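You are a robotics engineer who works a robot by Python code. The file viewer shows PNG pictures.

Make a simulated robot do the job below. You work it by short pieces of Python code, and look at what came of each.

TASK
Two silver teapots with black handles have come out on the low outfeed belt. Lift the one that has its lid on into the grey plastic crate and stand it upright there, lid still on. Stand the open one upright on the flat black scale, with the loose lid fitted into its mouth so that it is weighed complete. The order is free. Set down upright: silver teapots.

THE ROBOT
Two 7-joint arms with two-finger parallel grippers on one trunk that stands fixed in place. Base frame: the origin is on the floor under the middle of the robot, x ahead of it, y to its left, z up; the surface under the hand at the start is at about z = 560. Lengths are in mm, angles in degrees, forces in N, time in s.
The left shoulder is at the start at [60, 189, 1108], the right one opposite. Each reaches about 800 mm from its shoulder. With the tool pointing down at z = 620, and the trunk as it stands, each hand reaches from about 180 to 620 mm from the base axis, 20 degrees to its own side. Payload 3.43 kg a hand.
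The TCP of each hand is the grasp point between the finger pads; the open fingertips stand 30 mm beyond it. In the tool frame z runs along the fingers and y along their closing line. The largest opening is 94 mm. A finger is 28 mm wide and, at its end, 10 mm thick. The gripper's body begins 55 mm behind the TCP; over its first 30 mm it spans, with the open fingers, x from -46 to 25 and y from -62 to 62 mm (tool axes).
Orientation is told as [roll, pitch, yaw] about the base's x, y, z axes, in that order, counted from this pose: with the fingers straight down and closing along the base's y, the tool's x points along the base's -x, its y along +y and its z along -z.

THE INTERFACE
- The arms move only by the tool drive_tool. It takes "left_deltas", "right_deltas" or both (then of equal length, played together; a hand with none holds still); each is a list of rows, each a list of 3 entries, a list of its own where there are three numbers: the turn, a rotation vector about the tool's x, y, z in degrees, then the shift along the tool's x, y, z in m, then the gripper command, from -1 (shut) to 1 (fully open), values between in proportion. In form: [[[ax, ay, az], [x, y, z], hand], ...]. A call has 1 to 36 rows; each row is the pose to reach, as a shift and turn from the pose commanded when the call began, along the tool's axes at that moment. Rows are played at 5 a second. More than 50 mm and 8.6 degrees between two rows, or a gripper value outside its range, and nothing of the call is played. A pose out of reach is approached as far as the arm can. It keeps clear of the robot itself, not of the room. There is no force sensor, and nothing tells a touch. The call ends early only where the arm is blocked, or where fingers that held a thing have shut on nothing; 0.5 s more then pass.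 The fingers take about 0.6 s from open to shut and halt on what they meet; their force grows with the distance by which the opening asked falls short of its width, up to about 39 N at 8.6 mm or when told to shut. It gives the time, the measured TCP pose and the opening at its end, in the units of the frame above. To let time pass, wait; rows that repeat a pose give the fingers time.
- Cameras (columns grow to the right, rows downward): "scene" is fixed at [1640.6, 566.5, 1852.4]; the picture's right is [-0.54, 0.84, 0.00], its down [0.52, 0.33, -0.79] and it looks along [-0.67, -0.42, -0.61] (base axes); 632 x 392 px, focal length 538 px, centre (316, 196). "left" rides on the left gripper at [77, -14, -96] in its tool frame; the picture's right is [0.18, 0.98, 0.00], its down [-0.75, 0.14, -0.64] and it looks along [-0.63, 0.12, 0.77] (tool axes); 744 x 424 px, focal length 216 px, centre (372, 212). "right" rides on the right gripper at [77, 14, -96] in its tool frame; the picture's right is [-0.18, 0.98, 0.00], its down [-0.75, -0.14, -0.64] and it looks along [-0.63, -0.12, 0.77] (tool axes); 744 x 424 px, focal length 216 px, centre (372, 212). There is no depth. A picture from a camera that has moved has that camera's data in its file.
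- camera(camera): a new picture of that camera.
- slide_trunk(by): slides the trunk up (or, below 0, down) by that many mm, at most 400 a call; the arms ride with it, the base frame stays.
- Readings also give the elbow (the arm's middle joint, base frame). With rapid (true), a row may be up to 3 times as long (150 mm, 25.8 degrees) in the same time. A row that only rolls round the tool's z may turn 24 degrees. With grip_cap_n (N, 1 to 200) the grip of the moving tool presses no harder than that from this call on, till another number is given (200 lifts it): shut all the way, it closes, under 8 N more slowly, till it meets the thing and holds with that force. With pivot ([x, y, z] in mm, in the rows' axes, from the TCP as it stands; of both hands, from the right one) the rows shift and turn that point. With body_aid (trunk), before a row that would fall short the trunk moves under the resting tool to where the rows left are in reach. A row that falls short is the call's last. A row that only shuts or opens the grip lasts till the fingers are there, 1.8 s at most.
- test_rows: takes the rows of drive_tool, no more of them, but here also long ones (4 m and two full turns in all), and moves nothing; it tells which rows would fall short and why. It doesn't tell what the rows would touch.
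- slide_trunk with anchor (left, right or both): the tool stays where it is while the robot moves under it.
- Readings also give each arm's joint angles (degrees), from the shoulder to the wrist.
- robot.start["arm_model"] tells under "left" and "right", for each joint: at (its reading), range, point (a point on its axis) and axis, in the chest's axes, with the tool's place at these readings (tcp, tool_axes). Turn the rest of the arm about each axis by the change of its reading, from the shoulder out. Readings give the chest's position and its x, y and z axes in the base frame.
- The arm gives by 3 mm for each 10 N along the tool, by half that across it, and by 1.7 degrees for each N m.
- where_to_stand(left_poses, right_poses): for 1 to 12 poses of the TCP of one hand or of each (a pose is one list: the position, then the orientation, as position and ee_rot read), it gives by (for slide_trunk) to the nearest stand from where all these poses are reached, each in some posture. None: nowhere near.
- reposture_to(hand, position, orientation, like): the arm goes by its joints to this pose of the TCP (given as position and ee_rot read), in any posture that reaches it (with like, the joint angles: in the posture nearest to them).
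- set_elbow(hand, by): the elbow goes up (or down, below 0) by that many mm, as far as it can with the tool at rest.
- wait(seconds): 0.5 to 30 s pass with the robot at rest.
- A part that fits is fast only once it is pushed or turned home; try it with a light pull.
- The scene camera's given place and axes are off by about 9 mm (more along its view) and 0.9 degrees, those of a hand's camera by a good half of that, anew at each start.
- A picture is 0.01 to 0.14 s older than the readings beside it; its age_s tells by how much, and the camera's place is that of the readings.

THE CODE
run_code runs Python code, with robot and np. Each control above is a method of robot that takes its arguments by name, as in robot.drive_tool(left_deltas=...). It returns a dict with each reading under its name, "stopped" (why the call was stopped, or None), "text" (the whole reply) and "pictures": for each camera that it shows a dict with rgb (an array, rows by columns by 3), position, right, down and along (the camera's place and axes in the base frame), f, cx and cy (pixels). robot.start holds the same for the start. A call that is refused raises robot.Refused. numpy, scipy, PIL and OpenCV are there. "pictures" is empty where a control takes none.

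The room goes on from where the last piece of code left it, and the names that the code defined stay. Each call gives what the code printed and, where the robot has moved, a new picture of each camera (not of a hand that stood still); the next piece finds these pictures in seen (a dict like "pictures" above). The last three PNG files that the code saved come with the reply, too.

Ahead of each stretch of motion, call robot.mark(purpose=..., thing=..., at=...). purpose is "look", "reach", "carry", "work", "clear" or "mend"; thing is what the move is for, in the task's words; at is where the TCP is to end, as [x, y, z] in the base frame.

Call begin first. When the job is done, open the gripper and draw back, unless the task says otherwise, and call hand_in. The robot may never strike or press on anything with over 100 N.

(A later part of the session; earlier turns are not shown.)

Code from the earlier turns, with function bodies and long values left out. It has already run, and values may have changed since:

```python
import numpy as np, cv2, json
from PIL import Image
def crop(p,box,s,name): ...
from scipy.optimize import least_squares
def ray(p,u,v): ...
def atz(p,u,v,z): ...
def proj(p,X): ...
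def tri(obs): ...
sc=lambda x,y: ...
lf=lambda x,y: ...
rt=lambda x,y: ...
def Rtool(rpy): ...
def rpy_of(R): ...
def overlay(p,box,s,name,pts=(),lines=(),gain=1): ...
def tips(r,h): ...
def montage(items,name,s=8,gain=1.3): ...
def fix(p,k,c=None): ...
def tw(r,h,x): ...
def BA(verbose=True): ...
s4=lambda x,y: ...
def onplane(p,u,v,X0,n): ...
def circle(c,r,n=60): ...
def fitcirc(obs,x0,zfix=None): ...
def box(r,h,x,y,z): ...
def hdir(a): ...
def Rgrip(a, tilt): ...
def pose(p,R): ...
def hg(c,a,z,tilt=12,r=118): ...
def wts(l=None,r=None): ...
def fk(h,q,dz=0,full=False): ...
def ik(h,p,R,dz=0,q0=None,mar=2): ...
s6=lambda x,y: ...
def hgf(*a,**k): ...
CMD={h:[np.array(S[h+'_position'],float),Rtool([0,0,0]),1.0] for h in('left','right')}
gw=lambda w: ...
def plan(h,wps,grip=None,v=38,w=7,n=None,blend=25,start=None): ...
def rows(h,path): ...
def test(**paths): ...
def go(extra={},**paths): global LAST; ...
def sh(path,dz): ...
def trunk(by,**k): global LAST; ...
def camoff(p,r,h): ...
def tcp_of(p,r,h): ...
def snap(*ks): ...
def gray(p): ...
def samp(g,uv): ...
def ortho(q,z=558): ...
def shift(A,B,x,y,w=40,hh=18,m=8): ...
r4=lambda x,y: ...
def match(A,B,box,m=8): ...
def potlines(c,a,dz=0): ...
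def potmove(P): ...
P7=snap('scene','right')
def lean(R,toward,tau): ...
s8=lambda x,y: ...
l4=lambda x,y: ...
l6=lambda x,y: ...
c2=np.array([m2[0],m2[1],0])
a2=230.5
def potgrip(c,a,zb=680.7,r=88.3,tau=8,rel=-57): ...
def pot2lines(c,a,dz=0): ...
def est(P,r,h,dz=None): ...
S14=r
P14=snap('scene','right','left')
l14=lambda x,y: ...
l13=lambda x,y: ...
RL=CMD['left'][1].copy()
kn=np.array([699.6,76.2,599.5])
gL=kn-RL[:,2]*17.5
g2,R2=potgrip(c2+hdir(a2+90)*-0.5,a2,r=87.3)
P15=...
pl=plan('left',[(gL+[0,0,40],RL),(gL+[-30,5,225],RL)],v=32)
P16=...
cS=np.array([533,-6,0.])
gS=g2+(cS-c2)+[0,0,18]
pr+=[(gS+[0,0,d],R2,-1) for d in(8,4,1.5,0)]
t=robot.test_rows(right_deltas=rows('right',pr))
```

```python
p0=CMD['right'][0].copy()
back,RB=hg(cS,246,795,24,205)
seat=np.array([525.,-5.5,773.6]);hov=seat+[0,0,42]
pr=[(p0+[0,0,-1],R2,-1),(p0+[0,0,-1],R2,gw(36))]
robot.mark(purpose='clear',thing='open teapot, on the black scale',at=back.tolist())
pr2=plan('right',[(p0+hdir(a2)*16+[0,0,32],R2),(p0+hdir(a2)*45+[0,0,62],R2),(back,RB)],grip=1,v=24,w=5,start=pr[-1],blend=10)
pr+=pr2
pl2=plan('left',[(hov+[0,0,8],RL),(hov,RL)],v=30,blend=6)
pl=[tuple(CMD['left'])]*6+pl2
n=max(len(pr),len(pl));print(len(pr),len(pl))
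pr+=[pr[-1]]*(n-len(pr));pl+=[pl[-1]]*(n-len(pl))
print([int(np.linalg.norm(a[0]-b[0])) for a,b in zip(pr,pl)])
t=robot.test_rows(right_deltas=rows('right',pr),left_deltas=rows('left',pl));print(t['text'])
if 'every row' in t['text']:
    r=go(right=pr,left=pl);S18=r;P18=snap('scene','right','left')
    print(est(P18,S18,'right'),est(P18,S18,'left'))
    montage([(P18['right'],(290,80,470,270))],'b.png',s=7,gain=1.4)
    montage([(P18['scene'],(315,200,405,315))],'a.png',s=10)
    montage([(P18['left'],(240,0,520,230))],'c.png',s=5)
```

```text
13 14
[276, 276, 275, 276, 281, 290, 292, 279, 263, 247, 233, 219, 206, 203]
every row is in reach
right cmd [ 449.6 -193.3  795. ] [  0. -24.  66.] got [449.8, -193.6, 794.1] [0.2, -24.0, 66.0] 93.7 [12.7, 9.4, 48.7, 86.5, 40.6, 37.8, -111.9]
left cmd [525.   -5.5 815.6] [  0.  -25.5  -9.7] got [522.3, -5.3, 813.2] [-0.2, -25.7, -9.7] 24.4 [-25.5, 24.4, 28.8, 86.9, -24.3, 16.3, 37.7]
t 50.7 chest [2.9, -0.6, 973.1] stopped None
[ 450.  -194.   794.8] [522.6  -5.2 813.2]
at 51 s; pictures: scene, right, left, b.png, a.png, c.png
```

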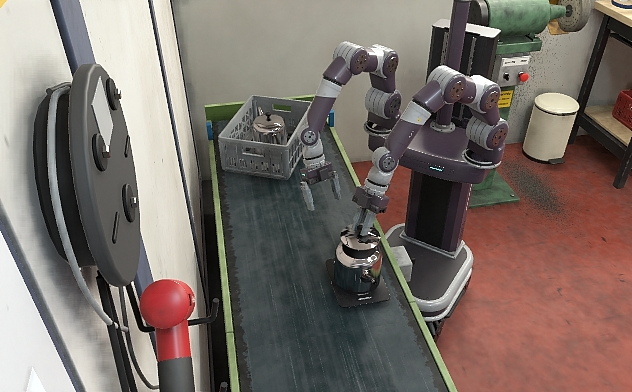

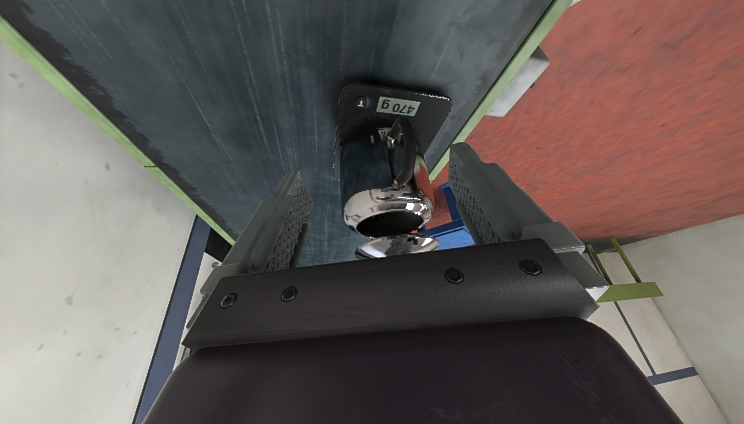

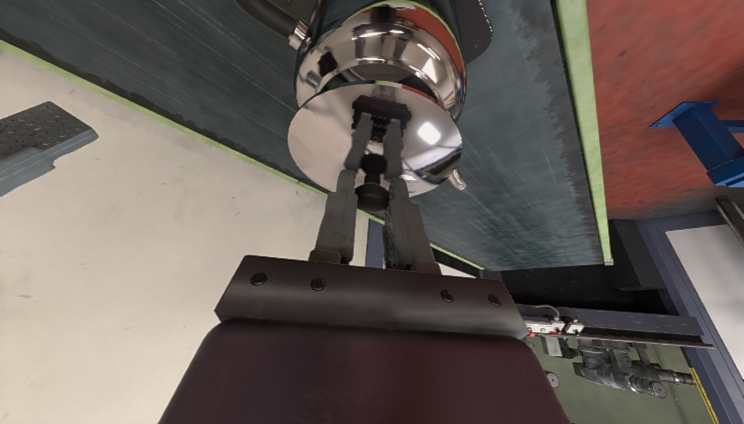

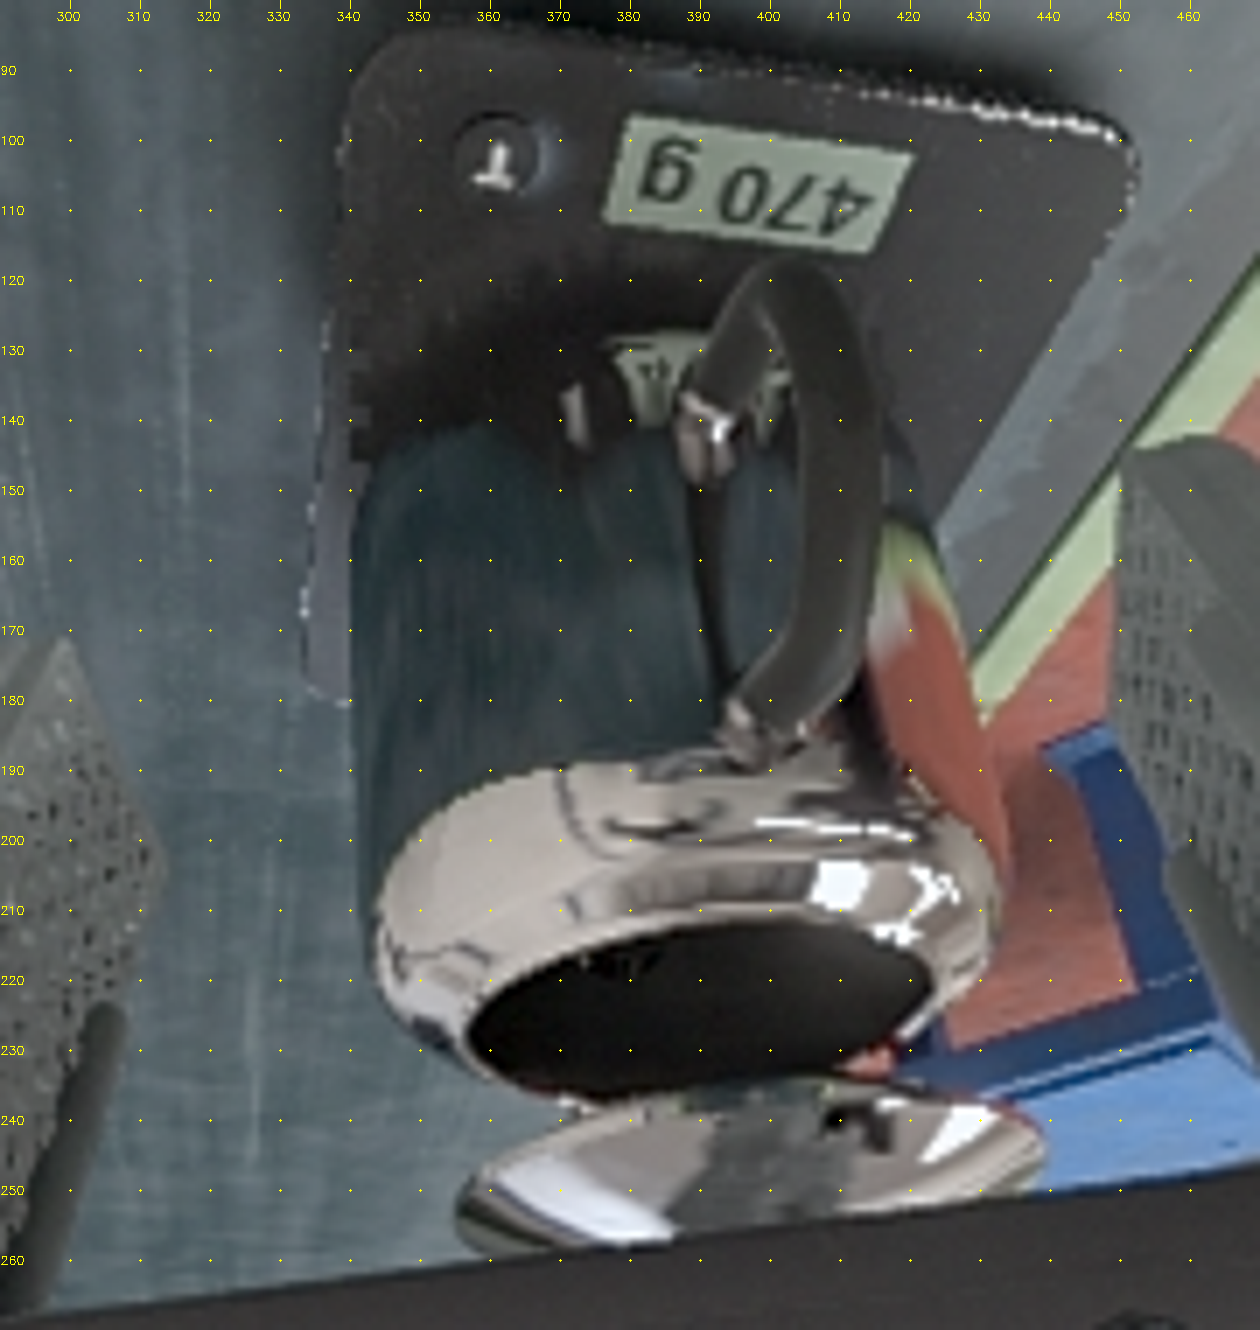

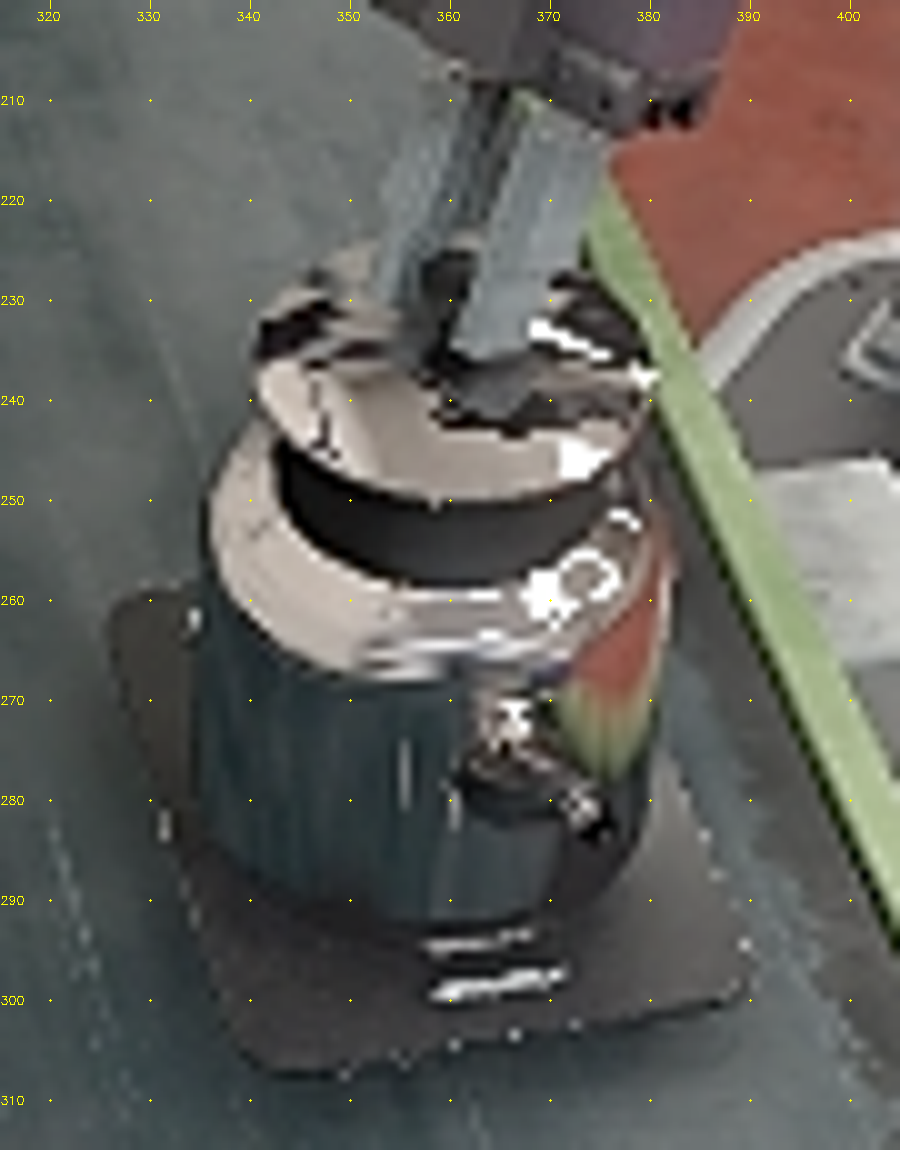

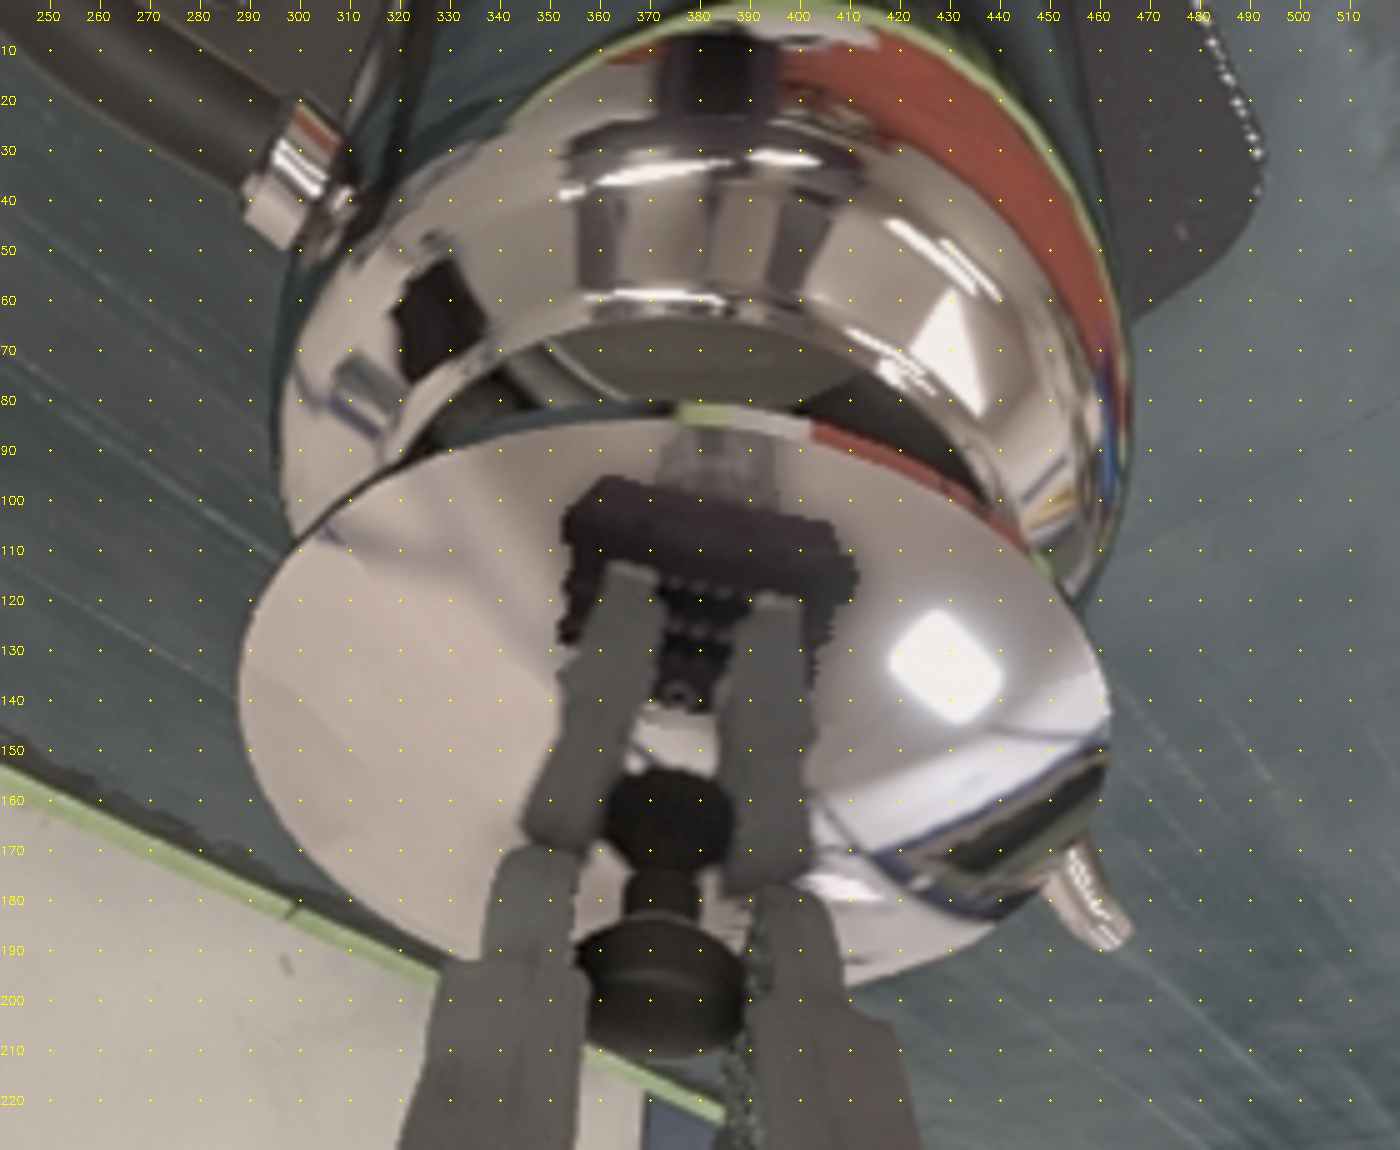

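```python
Q18={k:fix(P18[k],k) for k in P18}
R_=lambda x,y:(Q18['right'],290+x/7,80+y/7);S_=lambda x,y:(Q18['scene'],315+x/10,200+y/10);L_=lambda x,y:(Q18['left'],240+x/5,y/5)
def fitpx(obs,x0,free=(0,1,2,3)):
    x0=np.array(x0,float);free=list(free)
    def res(y):
        x=x0.copy();x[free]=y;C=circle(x[:3],x[3],720);out=[]
        for p,u,v in obs:
            U=proj(p,C);i=np.argmin(((U[:-1]-(u,v))**2).sum(1));t=U[i+1]-U[i];t/=np.linalg.norm(t);d=np.array([u,v])-U[i];out.append(t[0]*d[1]-t[1]*d[0])
        return out
    s=least_squares(res,x0[free],diff_step=1e-4);x=x0.copy();x[free]=s.x;return x,round(float(np.std(s.fun)),2)
mR=[R_(*a) for a in[(466,1032),(500,988),(580,950),(680,925),(770,920),(860,935),(920,962),(934,988),(900,1033),(840,1065),(490,1073),(540,1096)]]
mS=[S_(*a) for a in[(272,460),(283,510),(330,557),(400,582),(460,588),(530,575),(585,540)]]
mL=[L_(*a) for a in[(405,455),(450,395),(520,350),(600,325),(690,318),(780,333),(870,372),(940,432),(980,490)]]
lR=[R_(*a) for a in[(455,1215),(1046,1155),(490,1160),(600,1115),(800,1080),(950,1092),(1020,1120)]]
lS=[S_(*a) for a in[(252,355),(272,425),(340,480),(450,501),(550,487),(625,440),(659,370),(290,285),(355,243),(630,295)]]
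lL=[L_(*a) for a in[(238,690),(262,590),(340,505),(450,450),(560,425),(680,421),(800,440),(920,485),(1020,555),(1085,635),(1109,720),(1090,830),(1020,910),(880,978),(265,800),(340,895),(440,950)]]
print('mouth',fitpx(mR+mS+mL,[533,-6,722,51]));print('lid',fitpx(lR+lS+lL,[530,-6,765,61]))
for n,m,l in(('R',mR,lR),('S',mS,lS),('L',mL,lL)):
    print(n,fitpx(m,[533,-6,722,51],(0,1,3)),fitpx(l,[530,-6,765,61],(0,1,3)))
```

```text
mouth (array([535.2,  -6.9, 726.1,  51.7]), 0.48)
lid (array([530.9,  -6.9, 765.6,  61.4]), 0.57)
R (array([540.4,   3.1, 722. ,  52.7]), 0.25) (array([529.8,  -6.8, 765. ,  60.7]), 0.65)
S (array([532.8,  -8.8, 722. ,  52.5]), 0.06) (array([529.9,  -8. , 765. ,  62.5]), 0.36)
L (array([537.8,  -7.1, 722. ,  52.1]), 0.19) (array([531.9,  -7. , 765. ,  61.9]), 0.45)
at 51 s; pictures: none, as the robot has not moved
```

```python
CMD['left'][0]=est(P18,S18,'left')
seat=CMD['left'][0]+[4.3,0,-39.5]
robot.mark(purpose='carry',thing='loose lid, into the mouth of the open teapot',at=seat.tolist())
r=go(left=plan('left',[(seat+[0,0,16],RL)],v=12));S19=r;P19=snap('scene','right','left')
t19=est(P19,S19,'left');print(t19,seat)
lc=np.array([530.9,-6.9,765.6])+t19-est(P18,S18,'left');print(lc)
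Q19={k:fix(P19[k],k) for k in P19}
want=[circle([535.2,-6.9,lc[2]],61.4)]
overlay(Q19['right'],(330,85,450,265),7,'b.png',lines=want,gain=1.4)
overlay(Q19['scene'],(325,210,395,290),12,'a.png',lines=want,gain=1.3)
overlay(Q19['left'],(260,20,500,220),5,'c.png',lines=want+[circle([535.2,-6.9,726.1],51.7)],gain=1.3)
```

```text
left cmd [526.9  -5.2 789.7] [  0.  -25.5  -9.7] got [528.7, -5.1, 790.5] [-0.1, -25.7, -9.7] 24.4 [-25.1, 27.1, 30.7, 84.4, -27.1, 14.3, 40.3]
t 51.7 chest [2.9, -0.6, 973.1] stopped None
[528.8  -4.3 790.1] [526.9  -5.2 773.7]
[537.1  -6.  742.5]
at 52 s; pictures: scene, left, b.png, a.png, c.png
```

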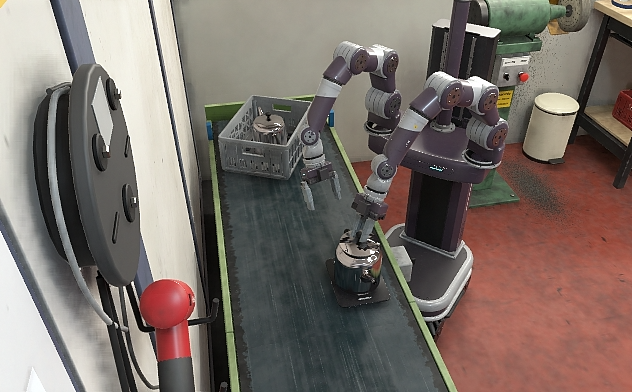

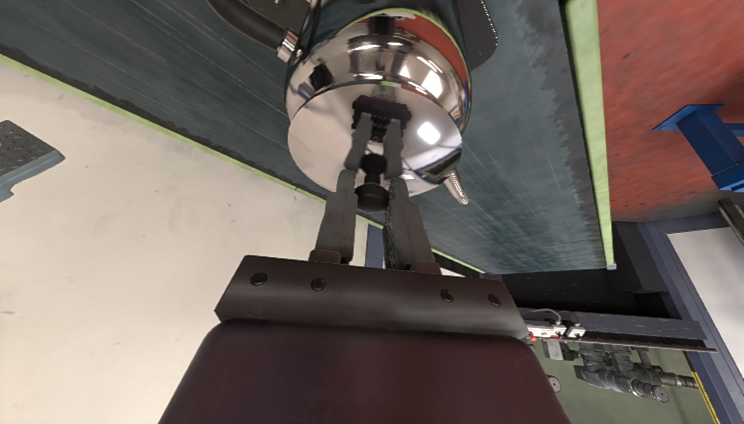

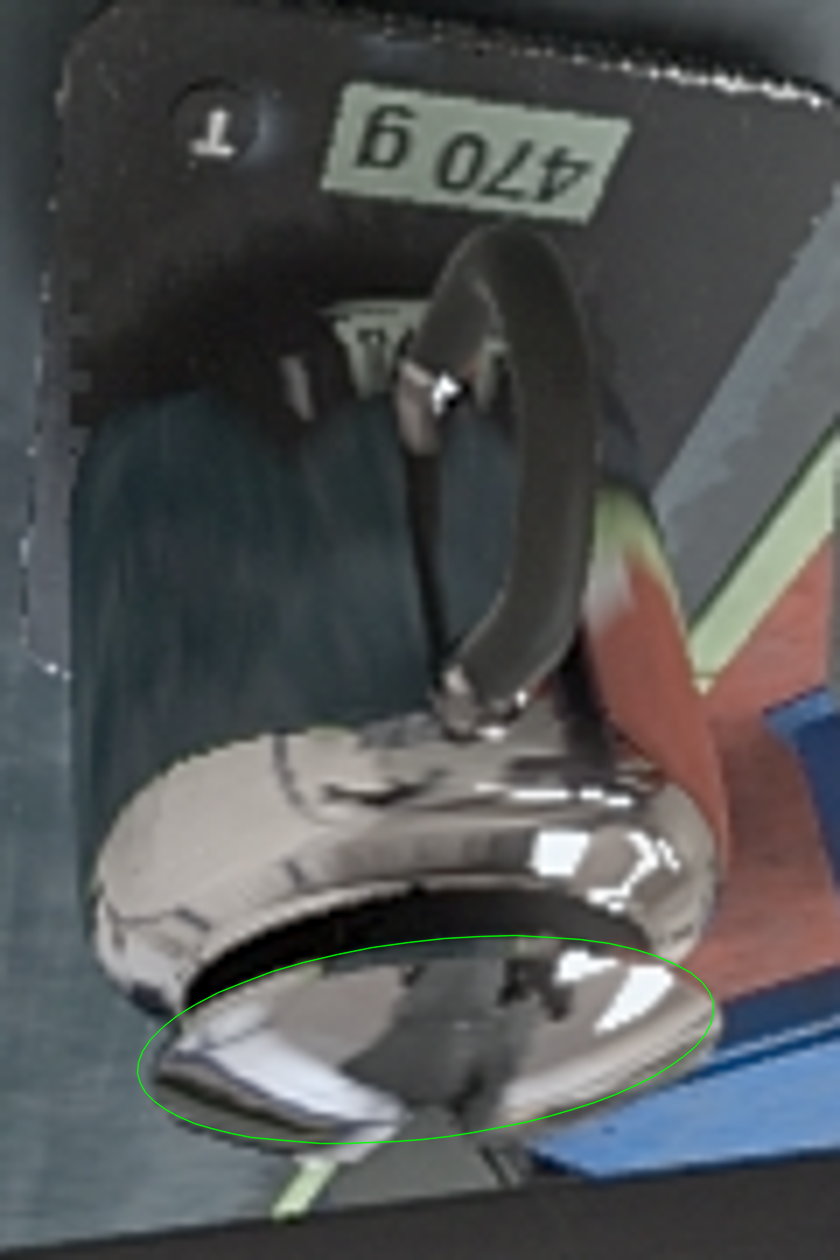

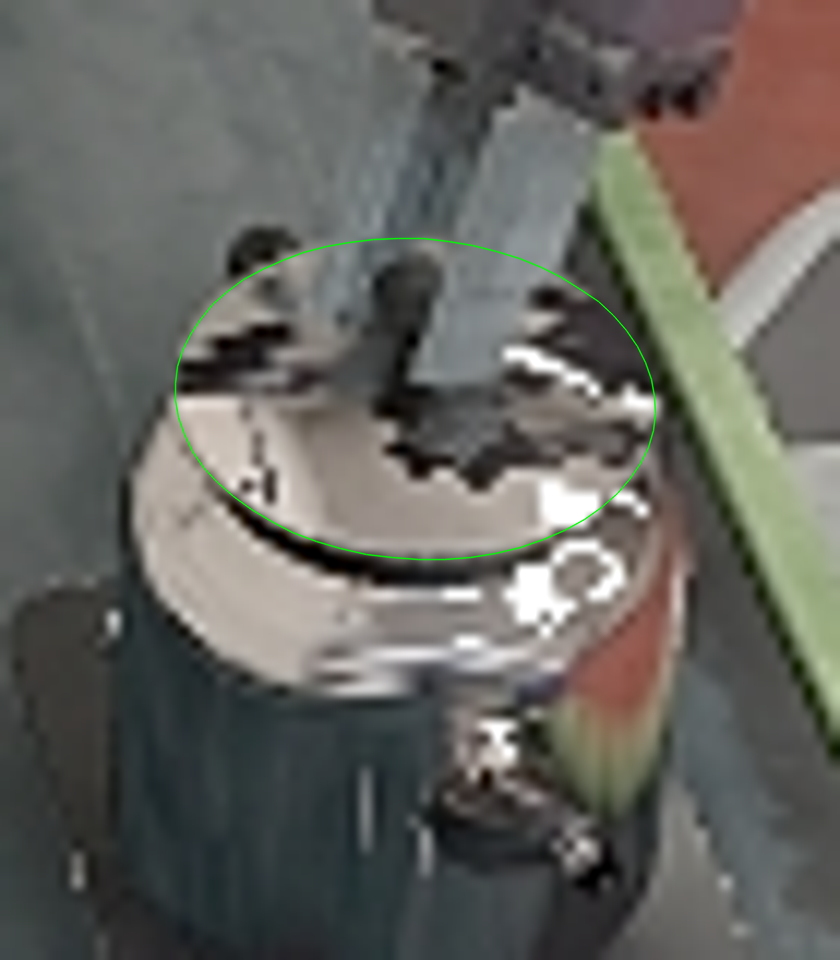

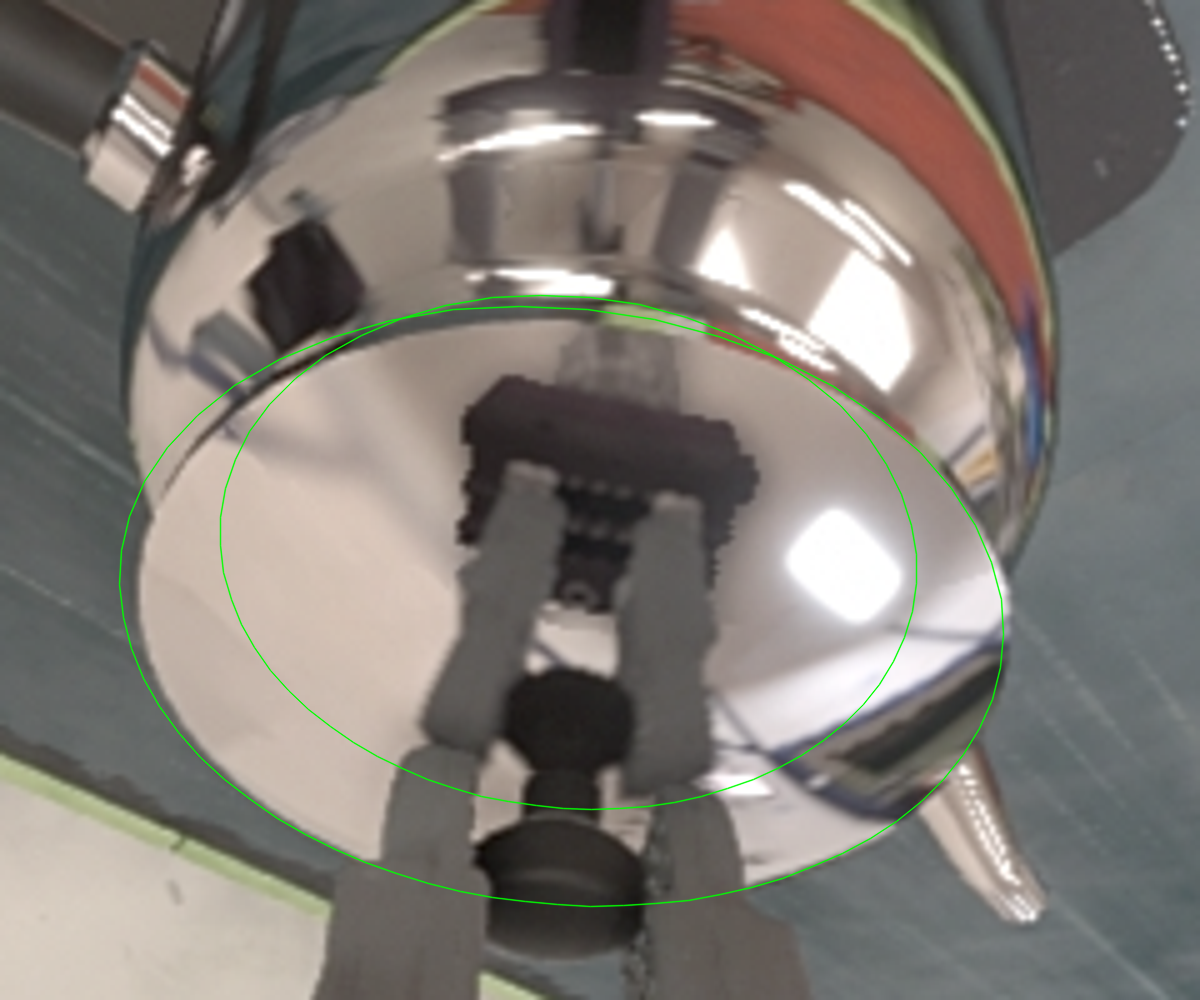

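```python
def az(p,u,v):
    o,d=ray(p,u,v);c=np.array([535.2,-6.9])-o[:2];D=np.linalg.norm(c);c/=D;d=d[:2]/np.linalg.norm(d[:2]);return (c[0]*d[1]-c[1]*d[0])*D,np.array([-c[1],c[0]])
R9=lambda x,y:(Q19['right'],330+x/7,85+y/7);S9_=lambda x,y:(Q19['scene'],325+x/12,210+y/12);L9=lambda x,y:(Q19['left'],260+x/5,20+y/5)
for n,a,b in [('R lid',R9(152,1085),R9(722,1022)),('R body',R9(80,880),R9(729,830)),('R mouth',R9(186,1000),R9(654,953)),('S lid',S9_(176,385),S9_(660,405)),('S body',S9_(118,520),S9_(692,560)),('L lid',L9(138,590),L9(1009,620)),('L body',L9(121,380),L9(1060,350))]:
    x,nv=az(*a);y,_=az(*b);print(n,round((x+y)/2,1),round(abs(x-y)/2,1),nv.round(2).tolist())
print(fk('left',S19['left_joint angles'],-134)[0]-fk('left',S18['left_joint angles'],-134)[0])
montage([(P19['right'],(335,190,445,260))],'b.png',s=13,gain=1.5)
```

```text
R lid 1.9 60.4 [-0.9, 0.44]
R body -0.0 72.4 [-0.9, 0.44]
R mouth 0.7 51.1 [-0.9, 0.44]
S lid -0.8 61.8 [0.46, -0.89]
S body 0.5 74.7 [0.46, -0.89]
L lid 2.0 60.0 [0.06, 1.0]
L body 2.6 69.7 [0.06, 1.0]
[  5.5   0.6 -22.5]
at 52 s; pictures: b.png
```

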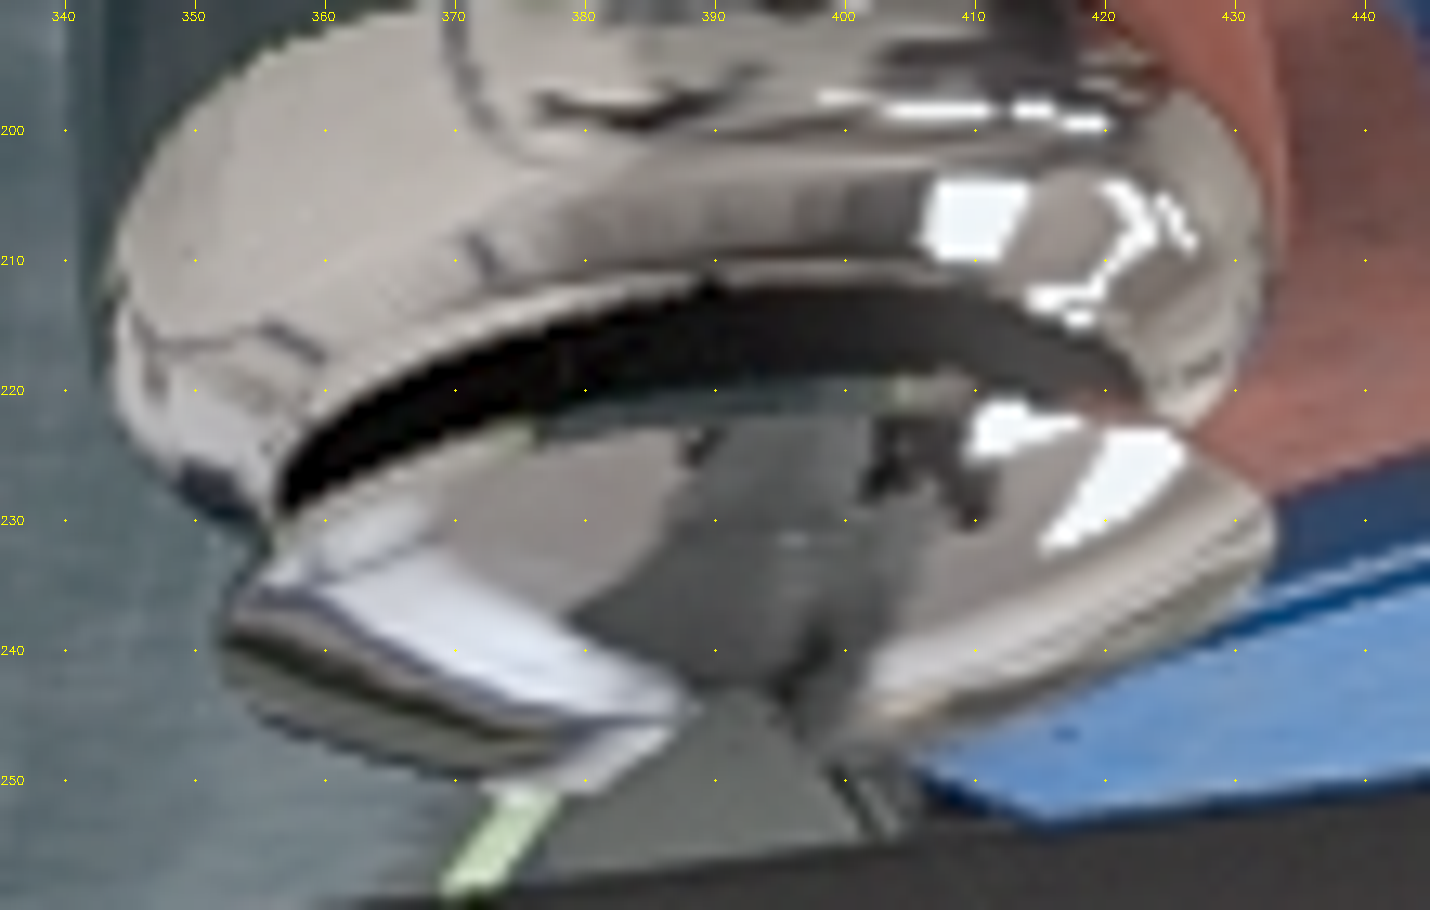

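```python
seat=seat+[1.0,0,-0.5]
robot.mark(purpose='carry',thing='loose lid, into the mouth of the open teapot',at=seat.tolist())
r=go(left=[(seat+[0,0,d],RL,-1) for d in(14,10,6,3,1,0)]);S20=r;P20=snap('scene','right','left')
print(est(P20,S20,'left'))
def views(P):
    montage([(P['right'],(330,85,450,265))],'b.png',s=7,gain=1.4)
    montage([(P['scene'],(325,210,395,290))],'a.png',s=12)
    montage([(P['left'],(260,20,500,220))],'c.png',s=5)
views(P20)
```

```text
left cmd [527.9  -5.2 773.2] [  0.  -25.5  -9.7] got [531.1, -5.2, 775.4] [-0.1, -25.6, -9.7] 24.4 [-25.1, 28.7, 32.4, 82.3, -29.4, 13.3, 42.7]
t 53.1 chest [2.9, -0.7, 973.1] stopped None
[530.4  -5.7 774.8]
at 53 s; pictures: scene, left, b.png, a.png, c.png
```

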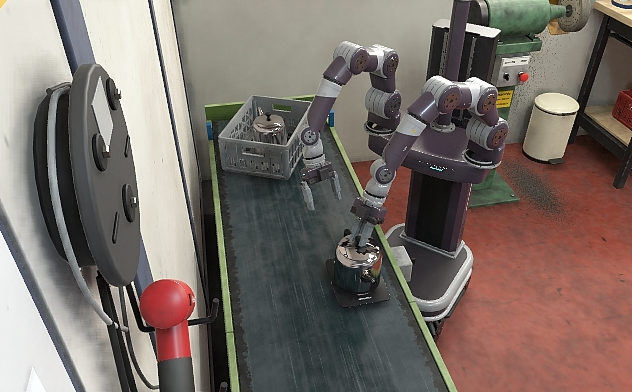

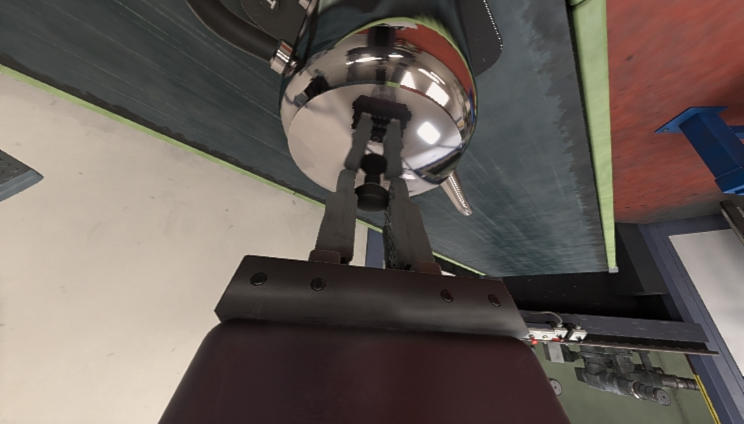

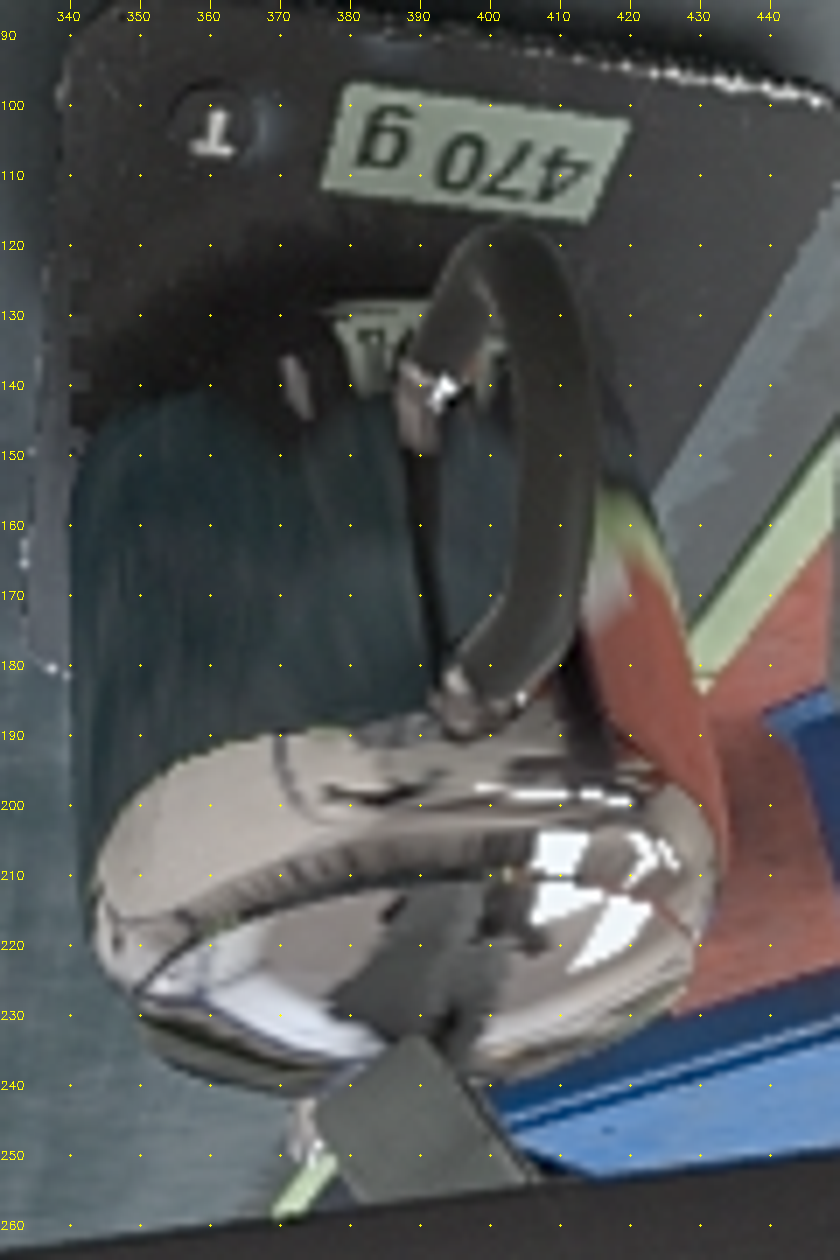

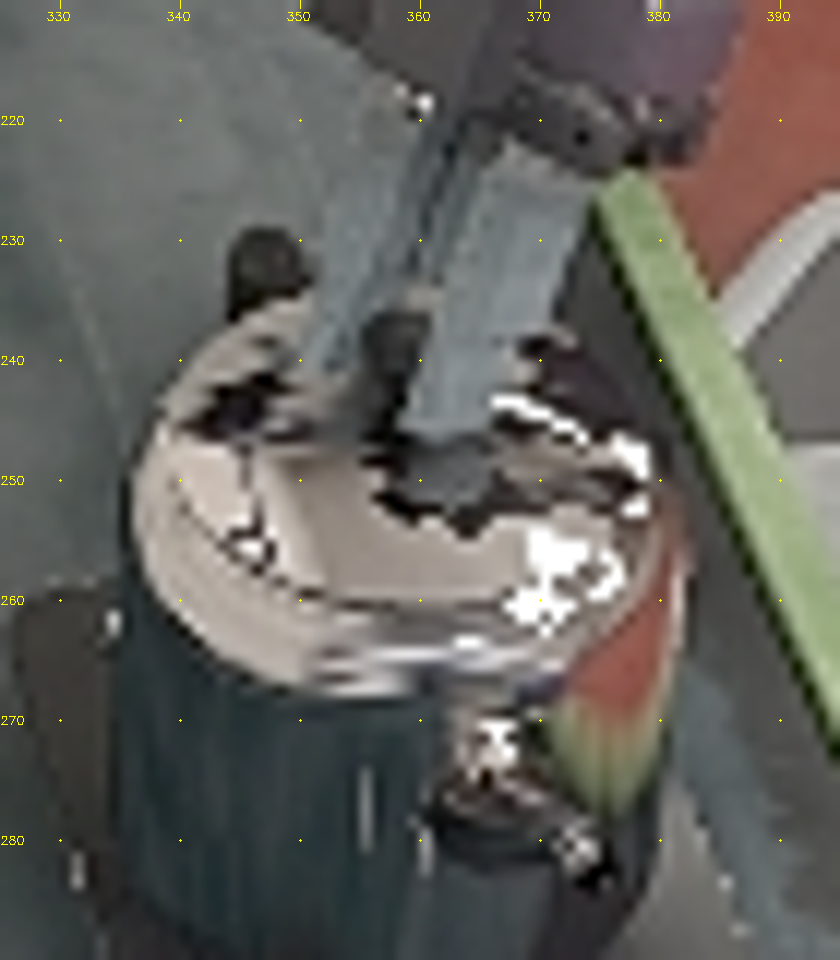

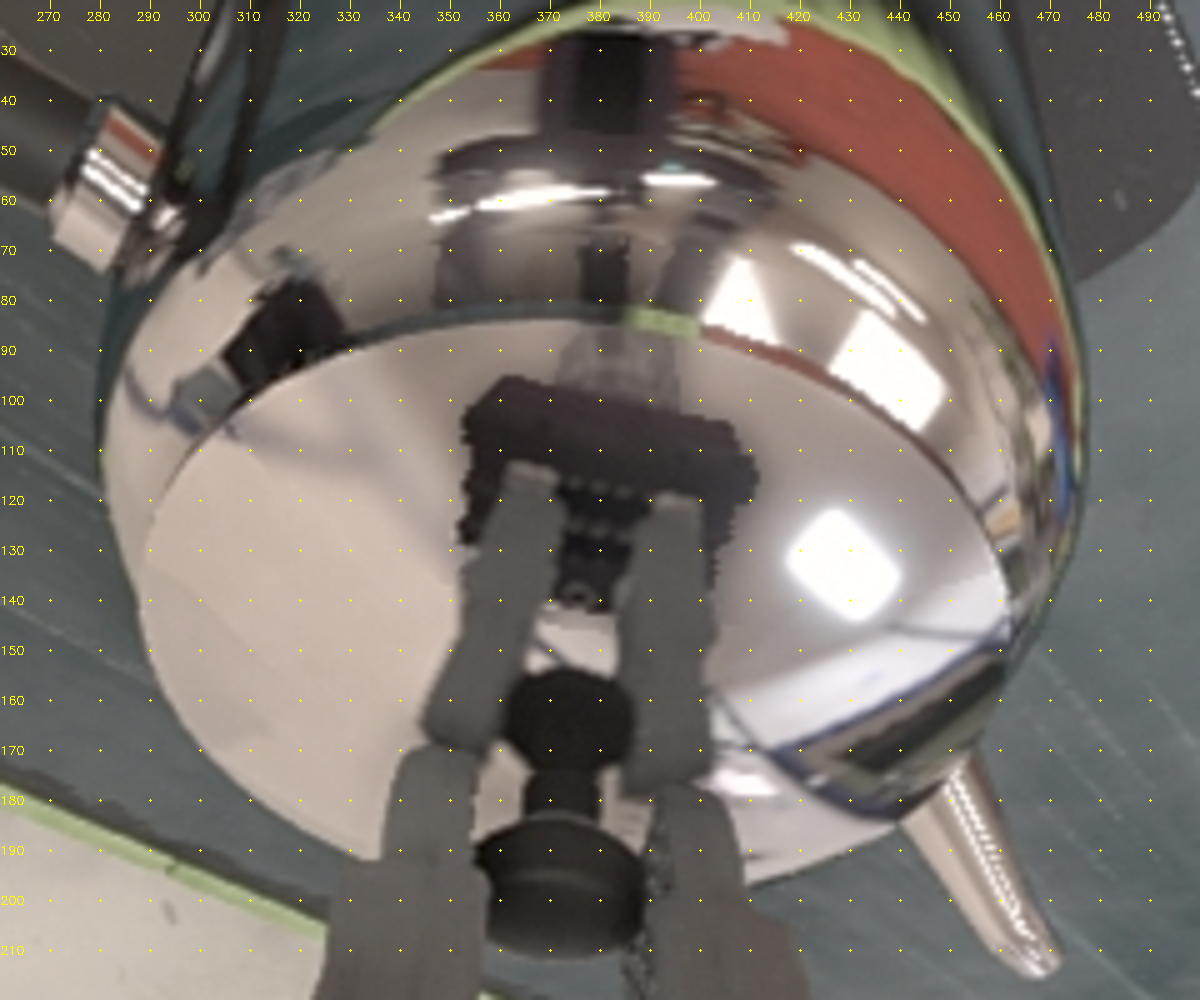

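```python
seat=seat+[0,0,-4]
robot.mark(purpose='work',thing='loose lid, seated in the mouth of the open teapot',at=seat.tolist())
r=go(left=[(seat+[0,0,d],RL,-1) for d in(2.5,1,0)]);S21=r;P21=snap('scene','right','left')
print(est(P21,S21,'left'),fk('left',S21['left_joint angles'],-134)[0]-fk('left',S20['left_joint angles'],-134)[0]);views(P21)
```

```text
left cmd [527.9  -5.2 769.2] [  0.  -25.5  -9.7] got [530.8, -5.8, 773.2] [-0.1, -25.7, -9.7] 24.4 [-25.1, 28.8, 32.8, 82.0, -29.9, 13.1, 43.2]
t 53.7 chest [2.6, -0.6, 973.2] stopped None
[530.8  -5.8 773.3] [ 0.1 -0.  -2.1]
at 54 s; pictures: scene, b.png, a.png, c.png
```

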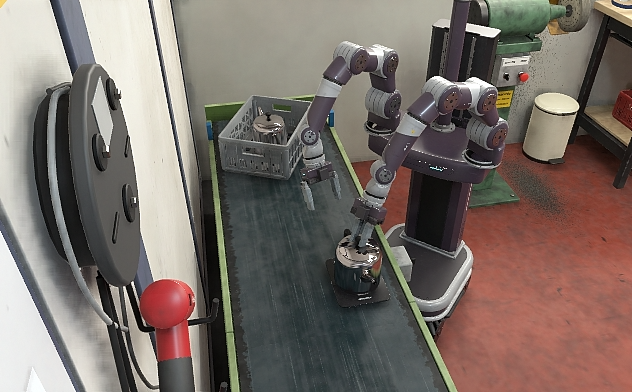

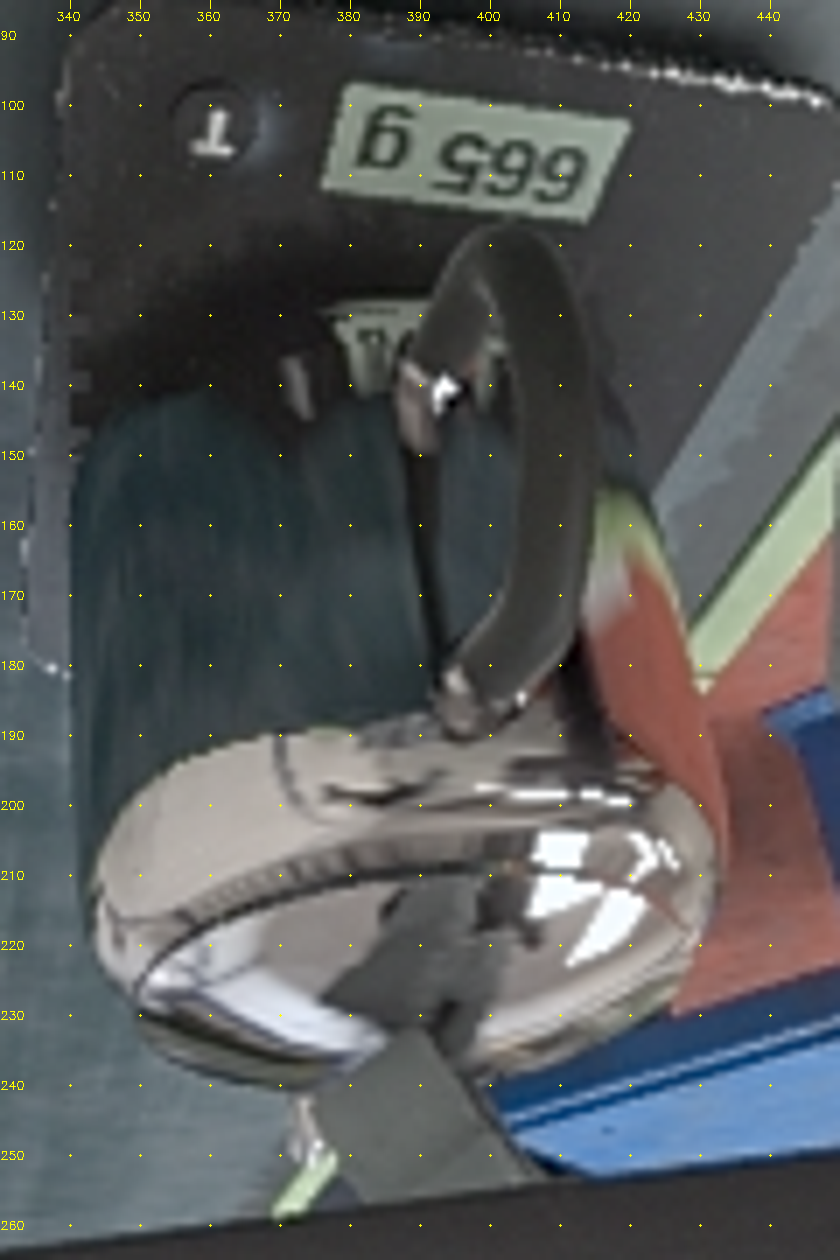

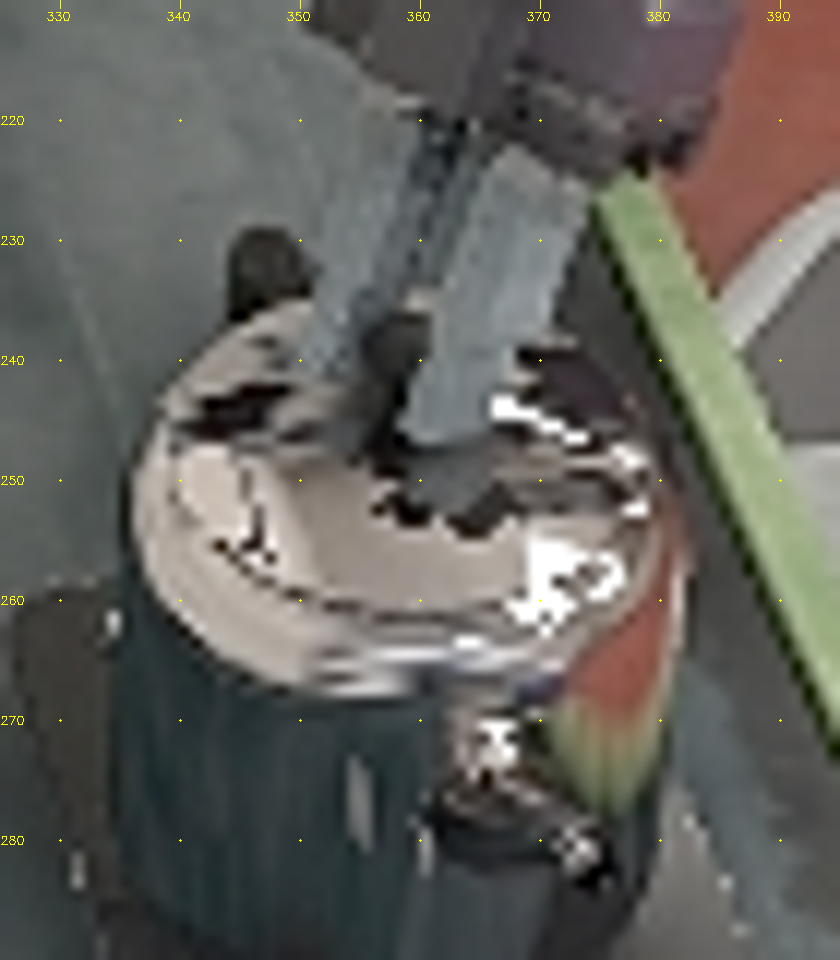

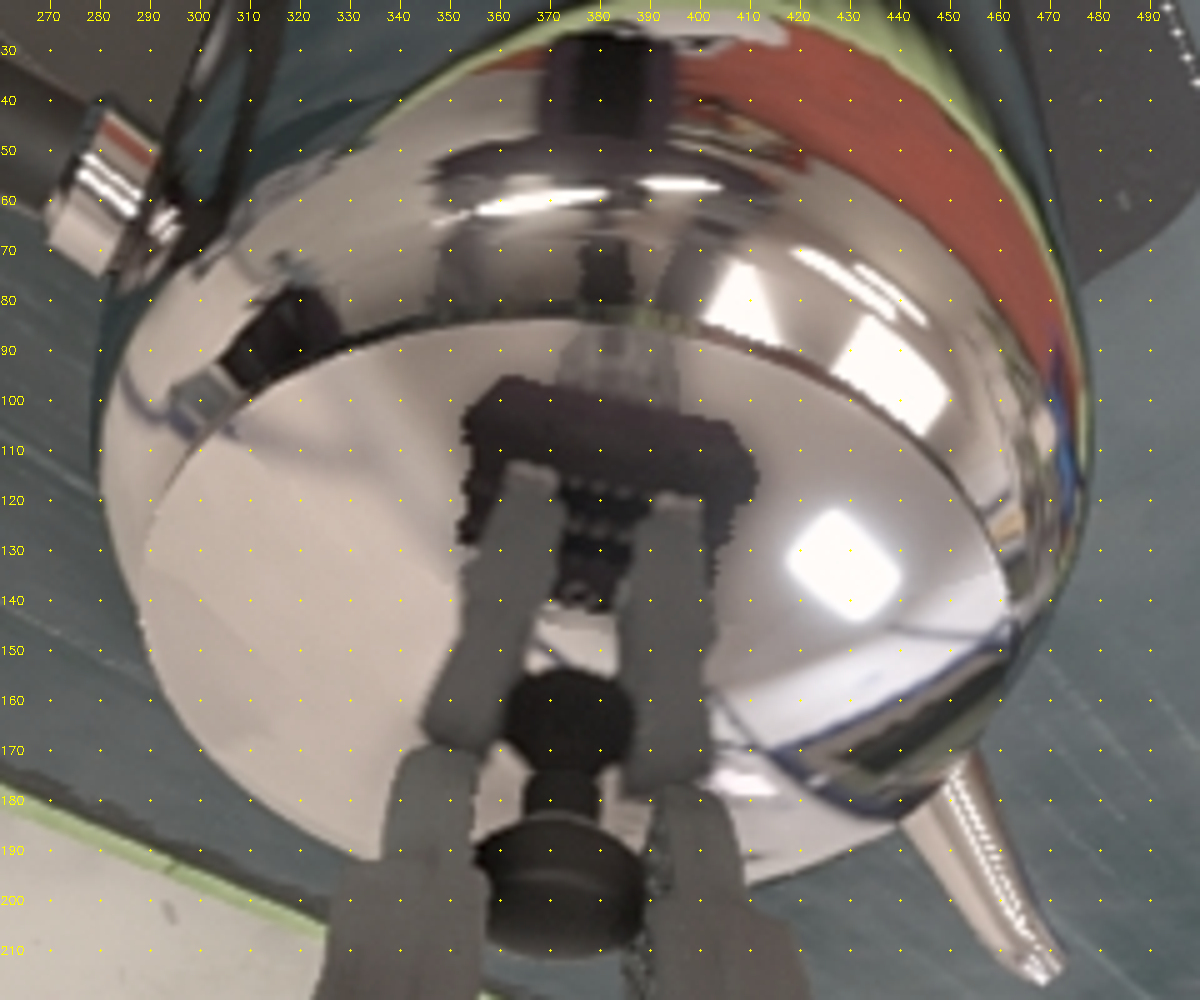

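```python
pr_=seat+[0,0,-5]
robot.mark(purpose='work',thing='loose lid, pressed home in the mouth of the open teapot',at=pr_.tolist())
r=go(left=[(pr_+[0,0,d],RL,-1) for d in(3,1,0)]);S22=r;P22=snap('scene','right','left')
print(est(P22,S22,'left'),fk('left',S22['left_joint angles'],-134)[0]-fk('left',S21['left_joint angles'],-134)[0])
print(match(P21['right'],P22['right'],(352,220,425,243),4),match(P21['right'],P22['right'],(385,120,420,190),4))
montage([(P21['right'],(330,85,450,265)),(P22['right'],(330,85,450,265))],'b.png',s=6,gain=1.4)
```

```text
left cmd [527.9  -5.2 764.2] [  0.  -25.5  -9.7] got [530.7, -5.8, 773.1] [-0.1, -26.2, -9.7] 24.4 [-25.1, 28.4, 33.8, 81.4, -31.3, 12.8, 44.5]
t 54.4 chest [0.7, -0.4, 972.3] stopped None
[530.3  -5.6 772.8] [ 0.9  0.  -0.4]
(array([-0.4, -0.1]), np.float32(0.99063617)) (array([-0.5, -0. ]), np.float32(0.9616905))
at 54 s; pictures: scene, b.png
```

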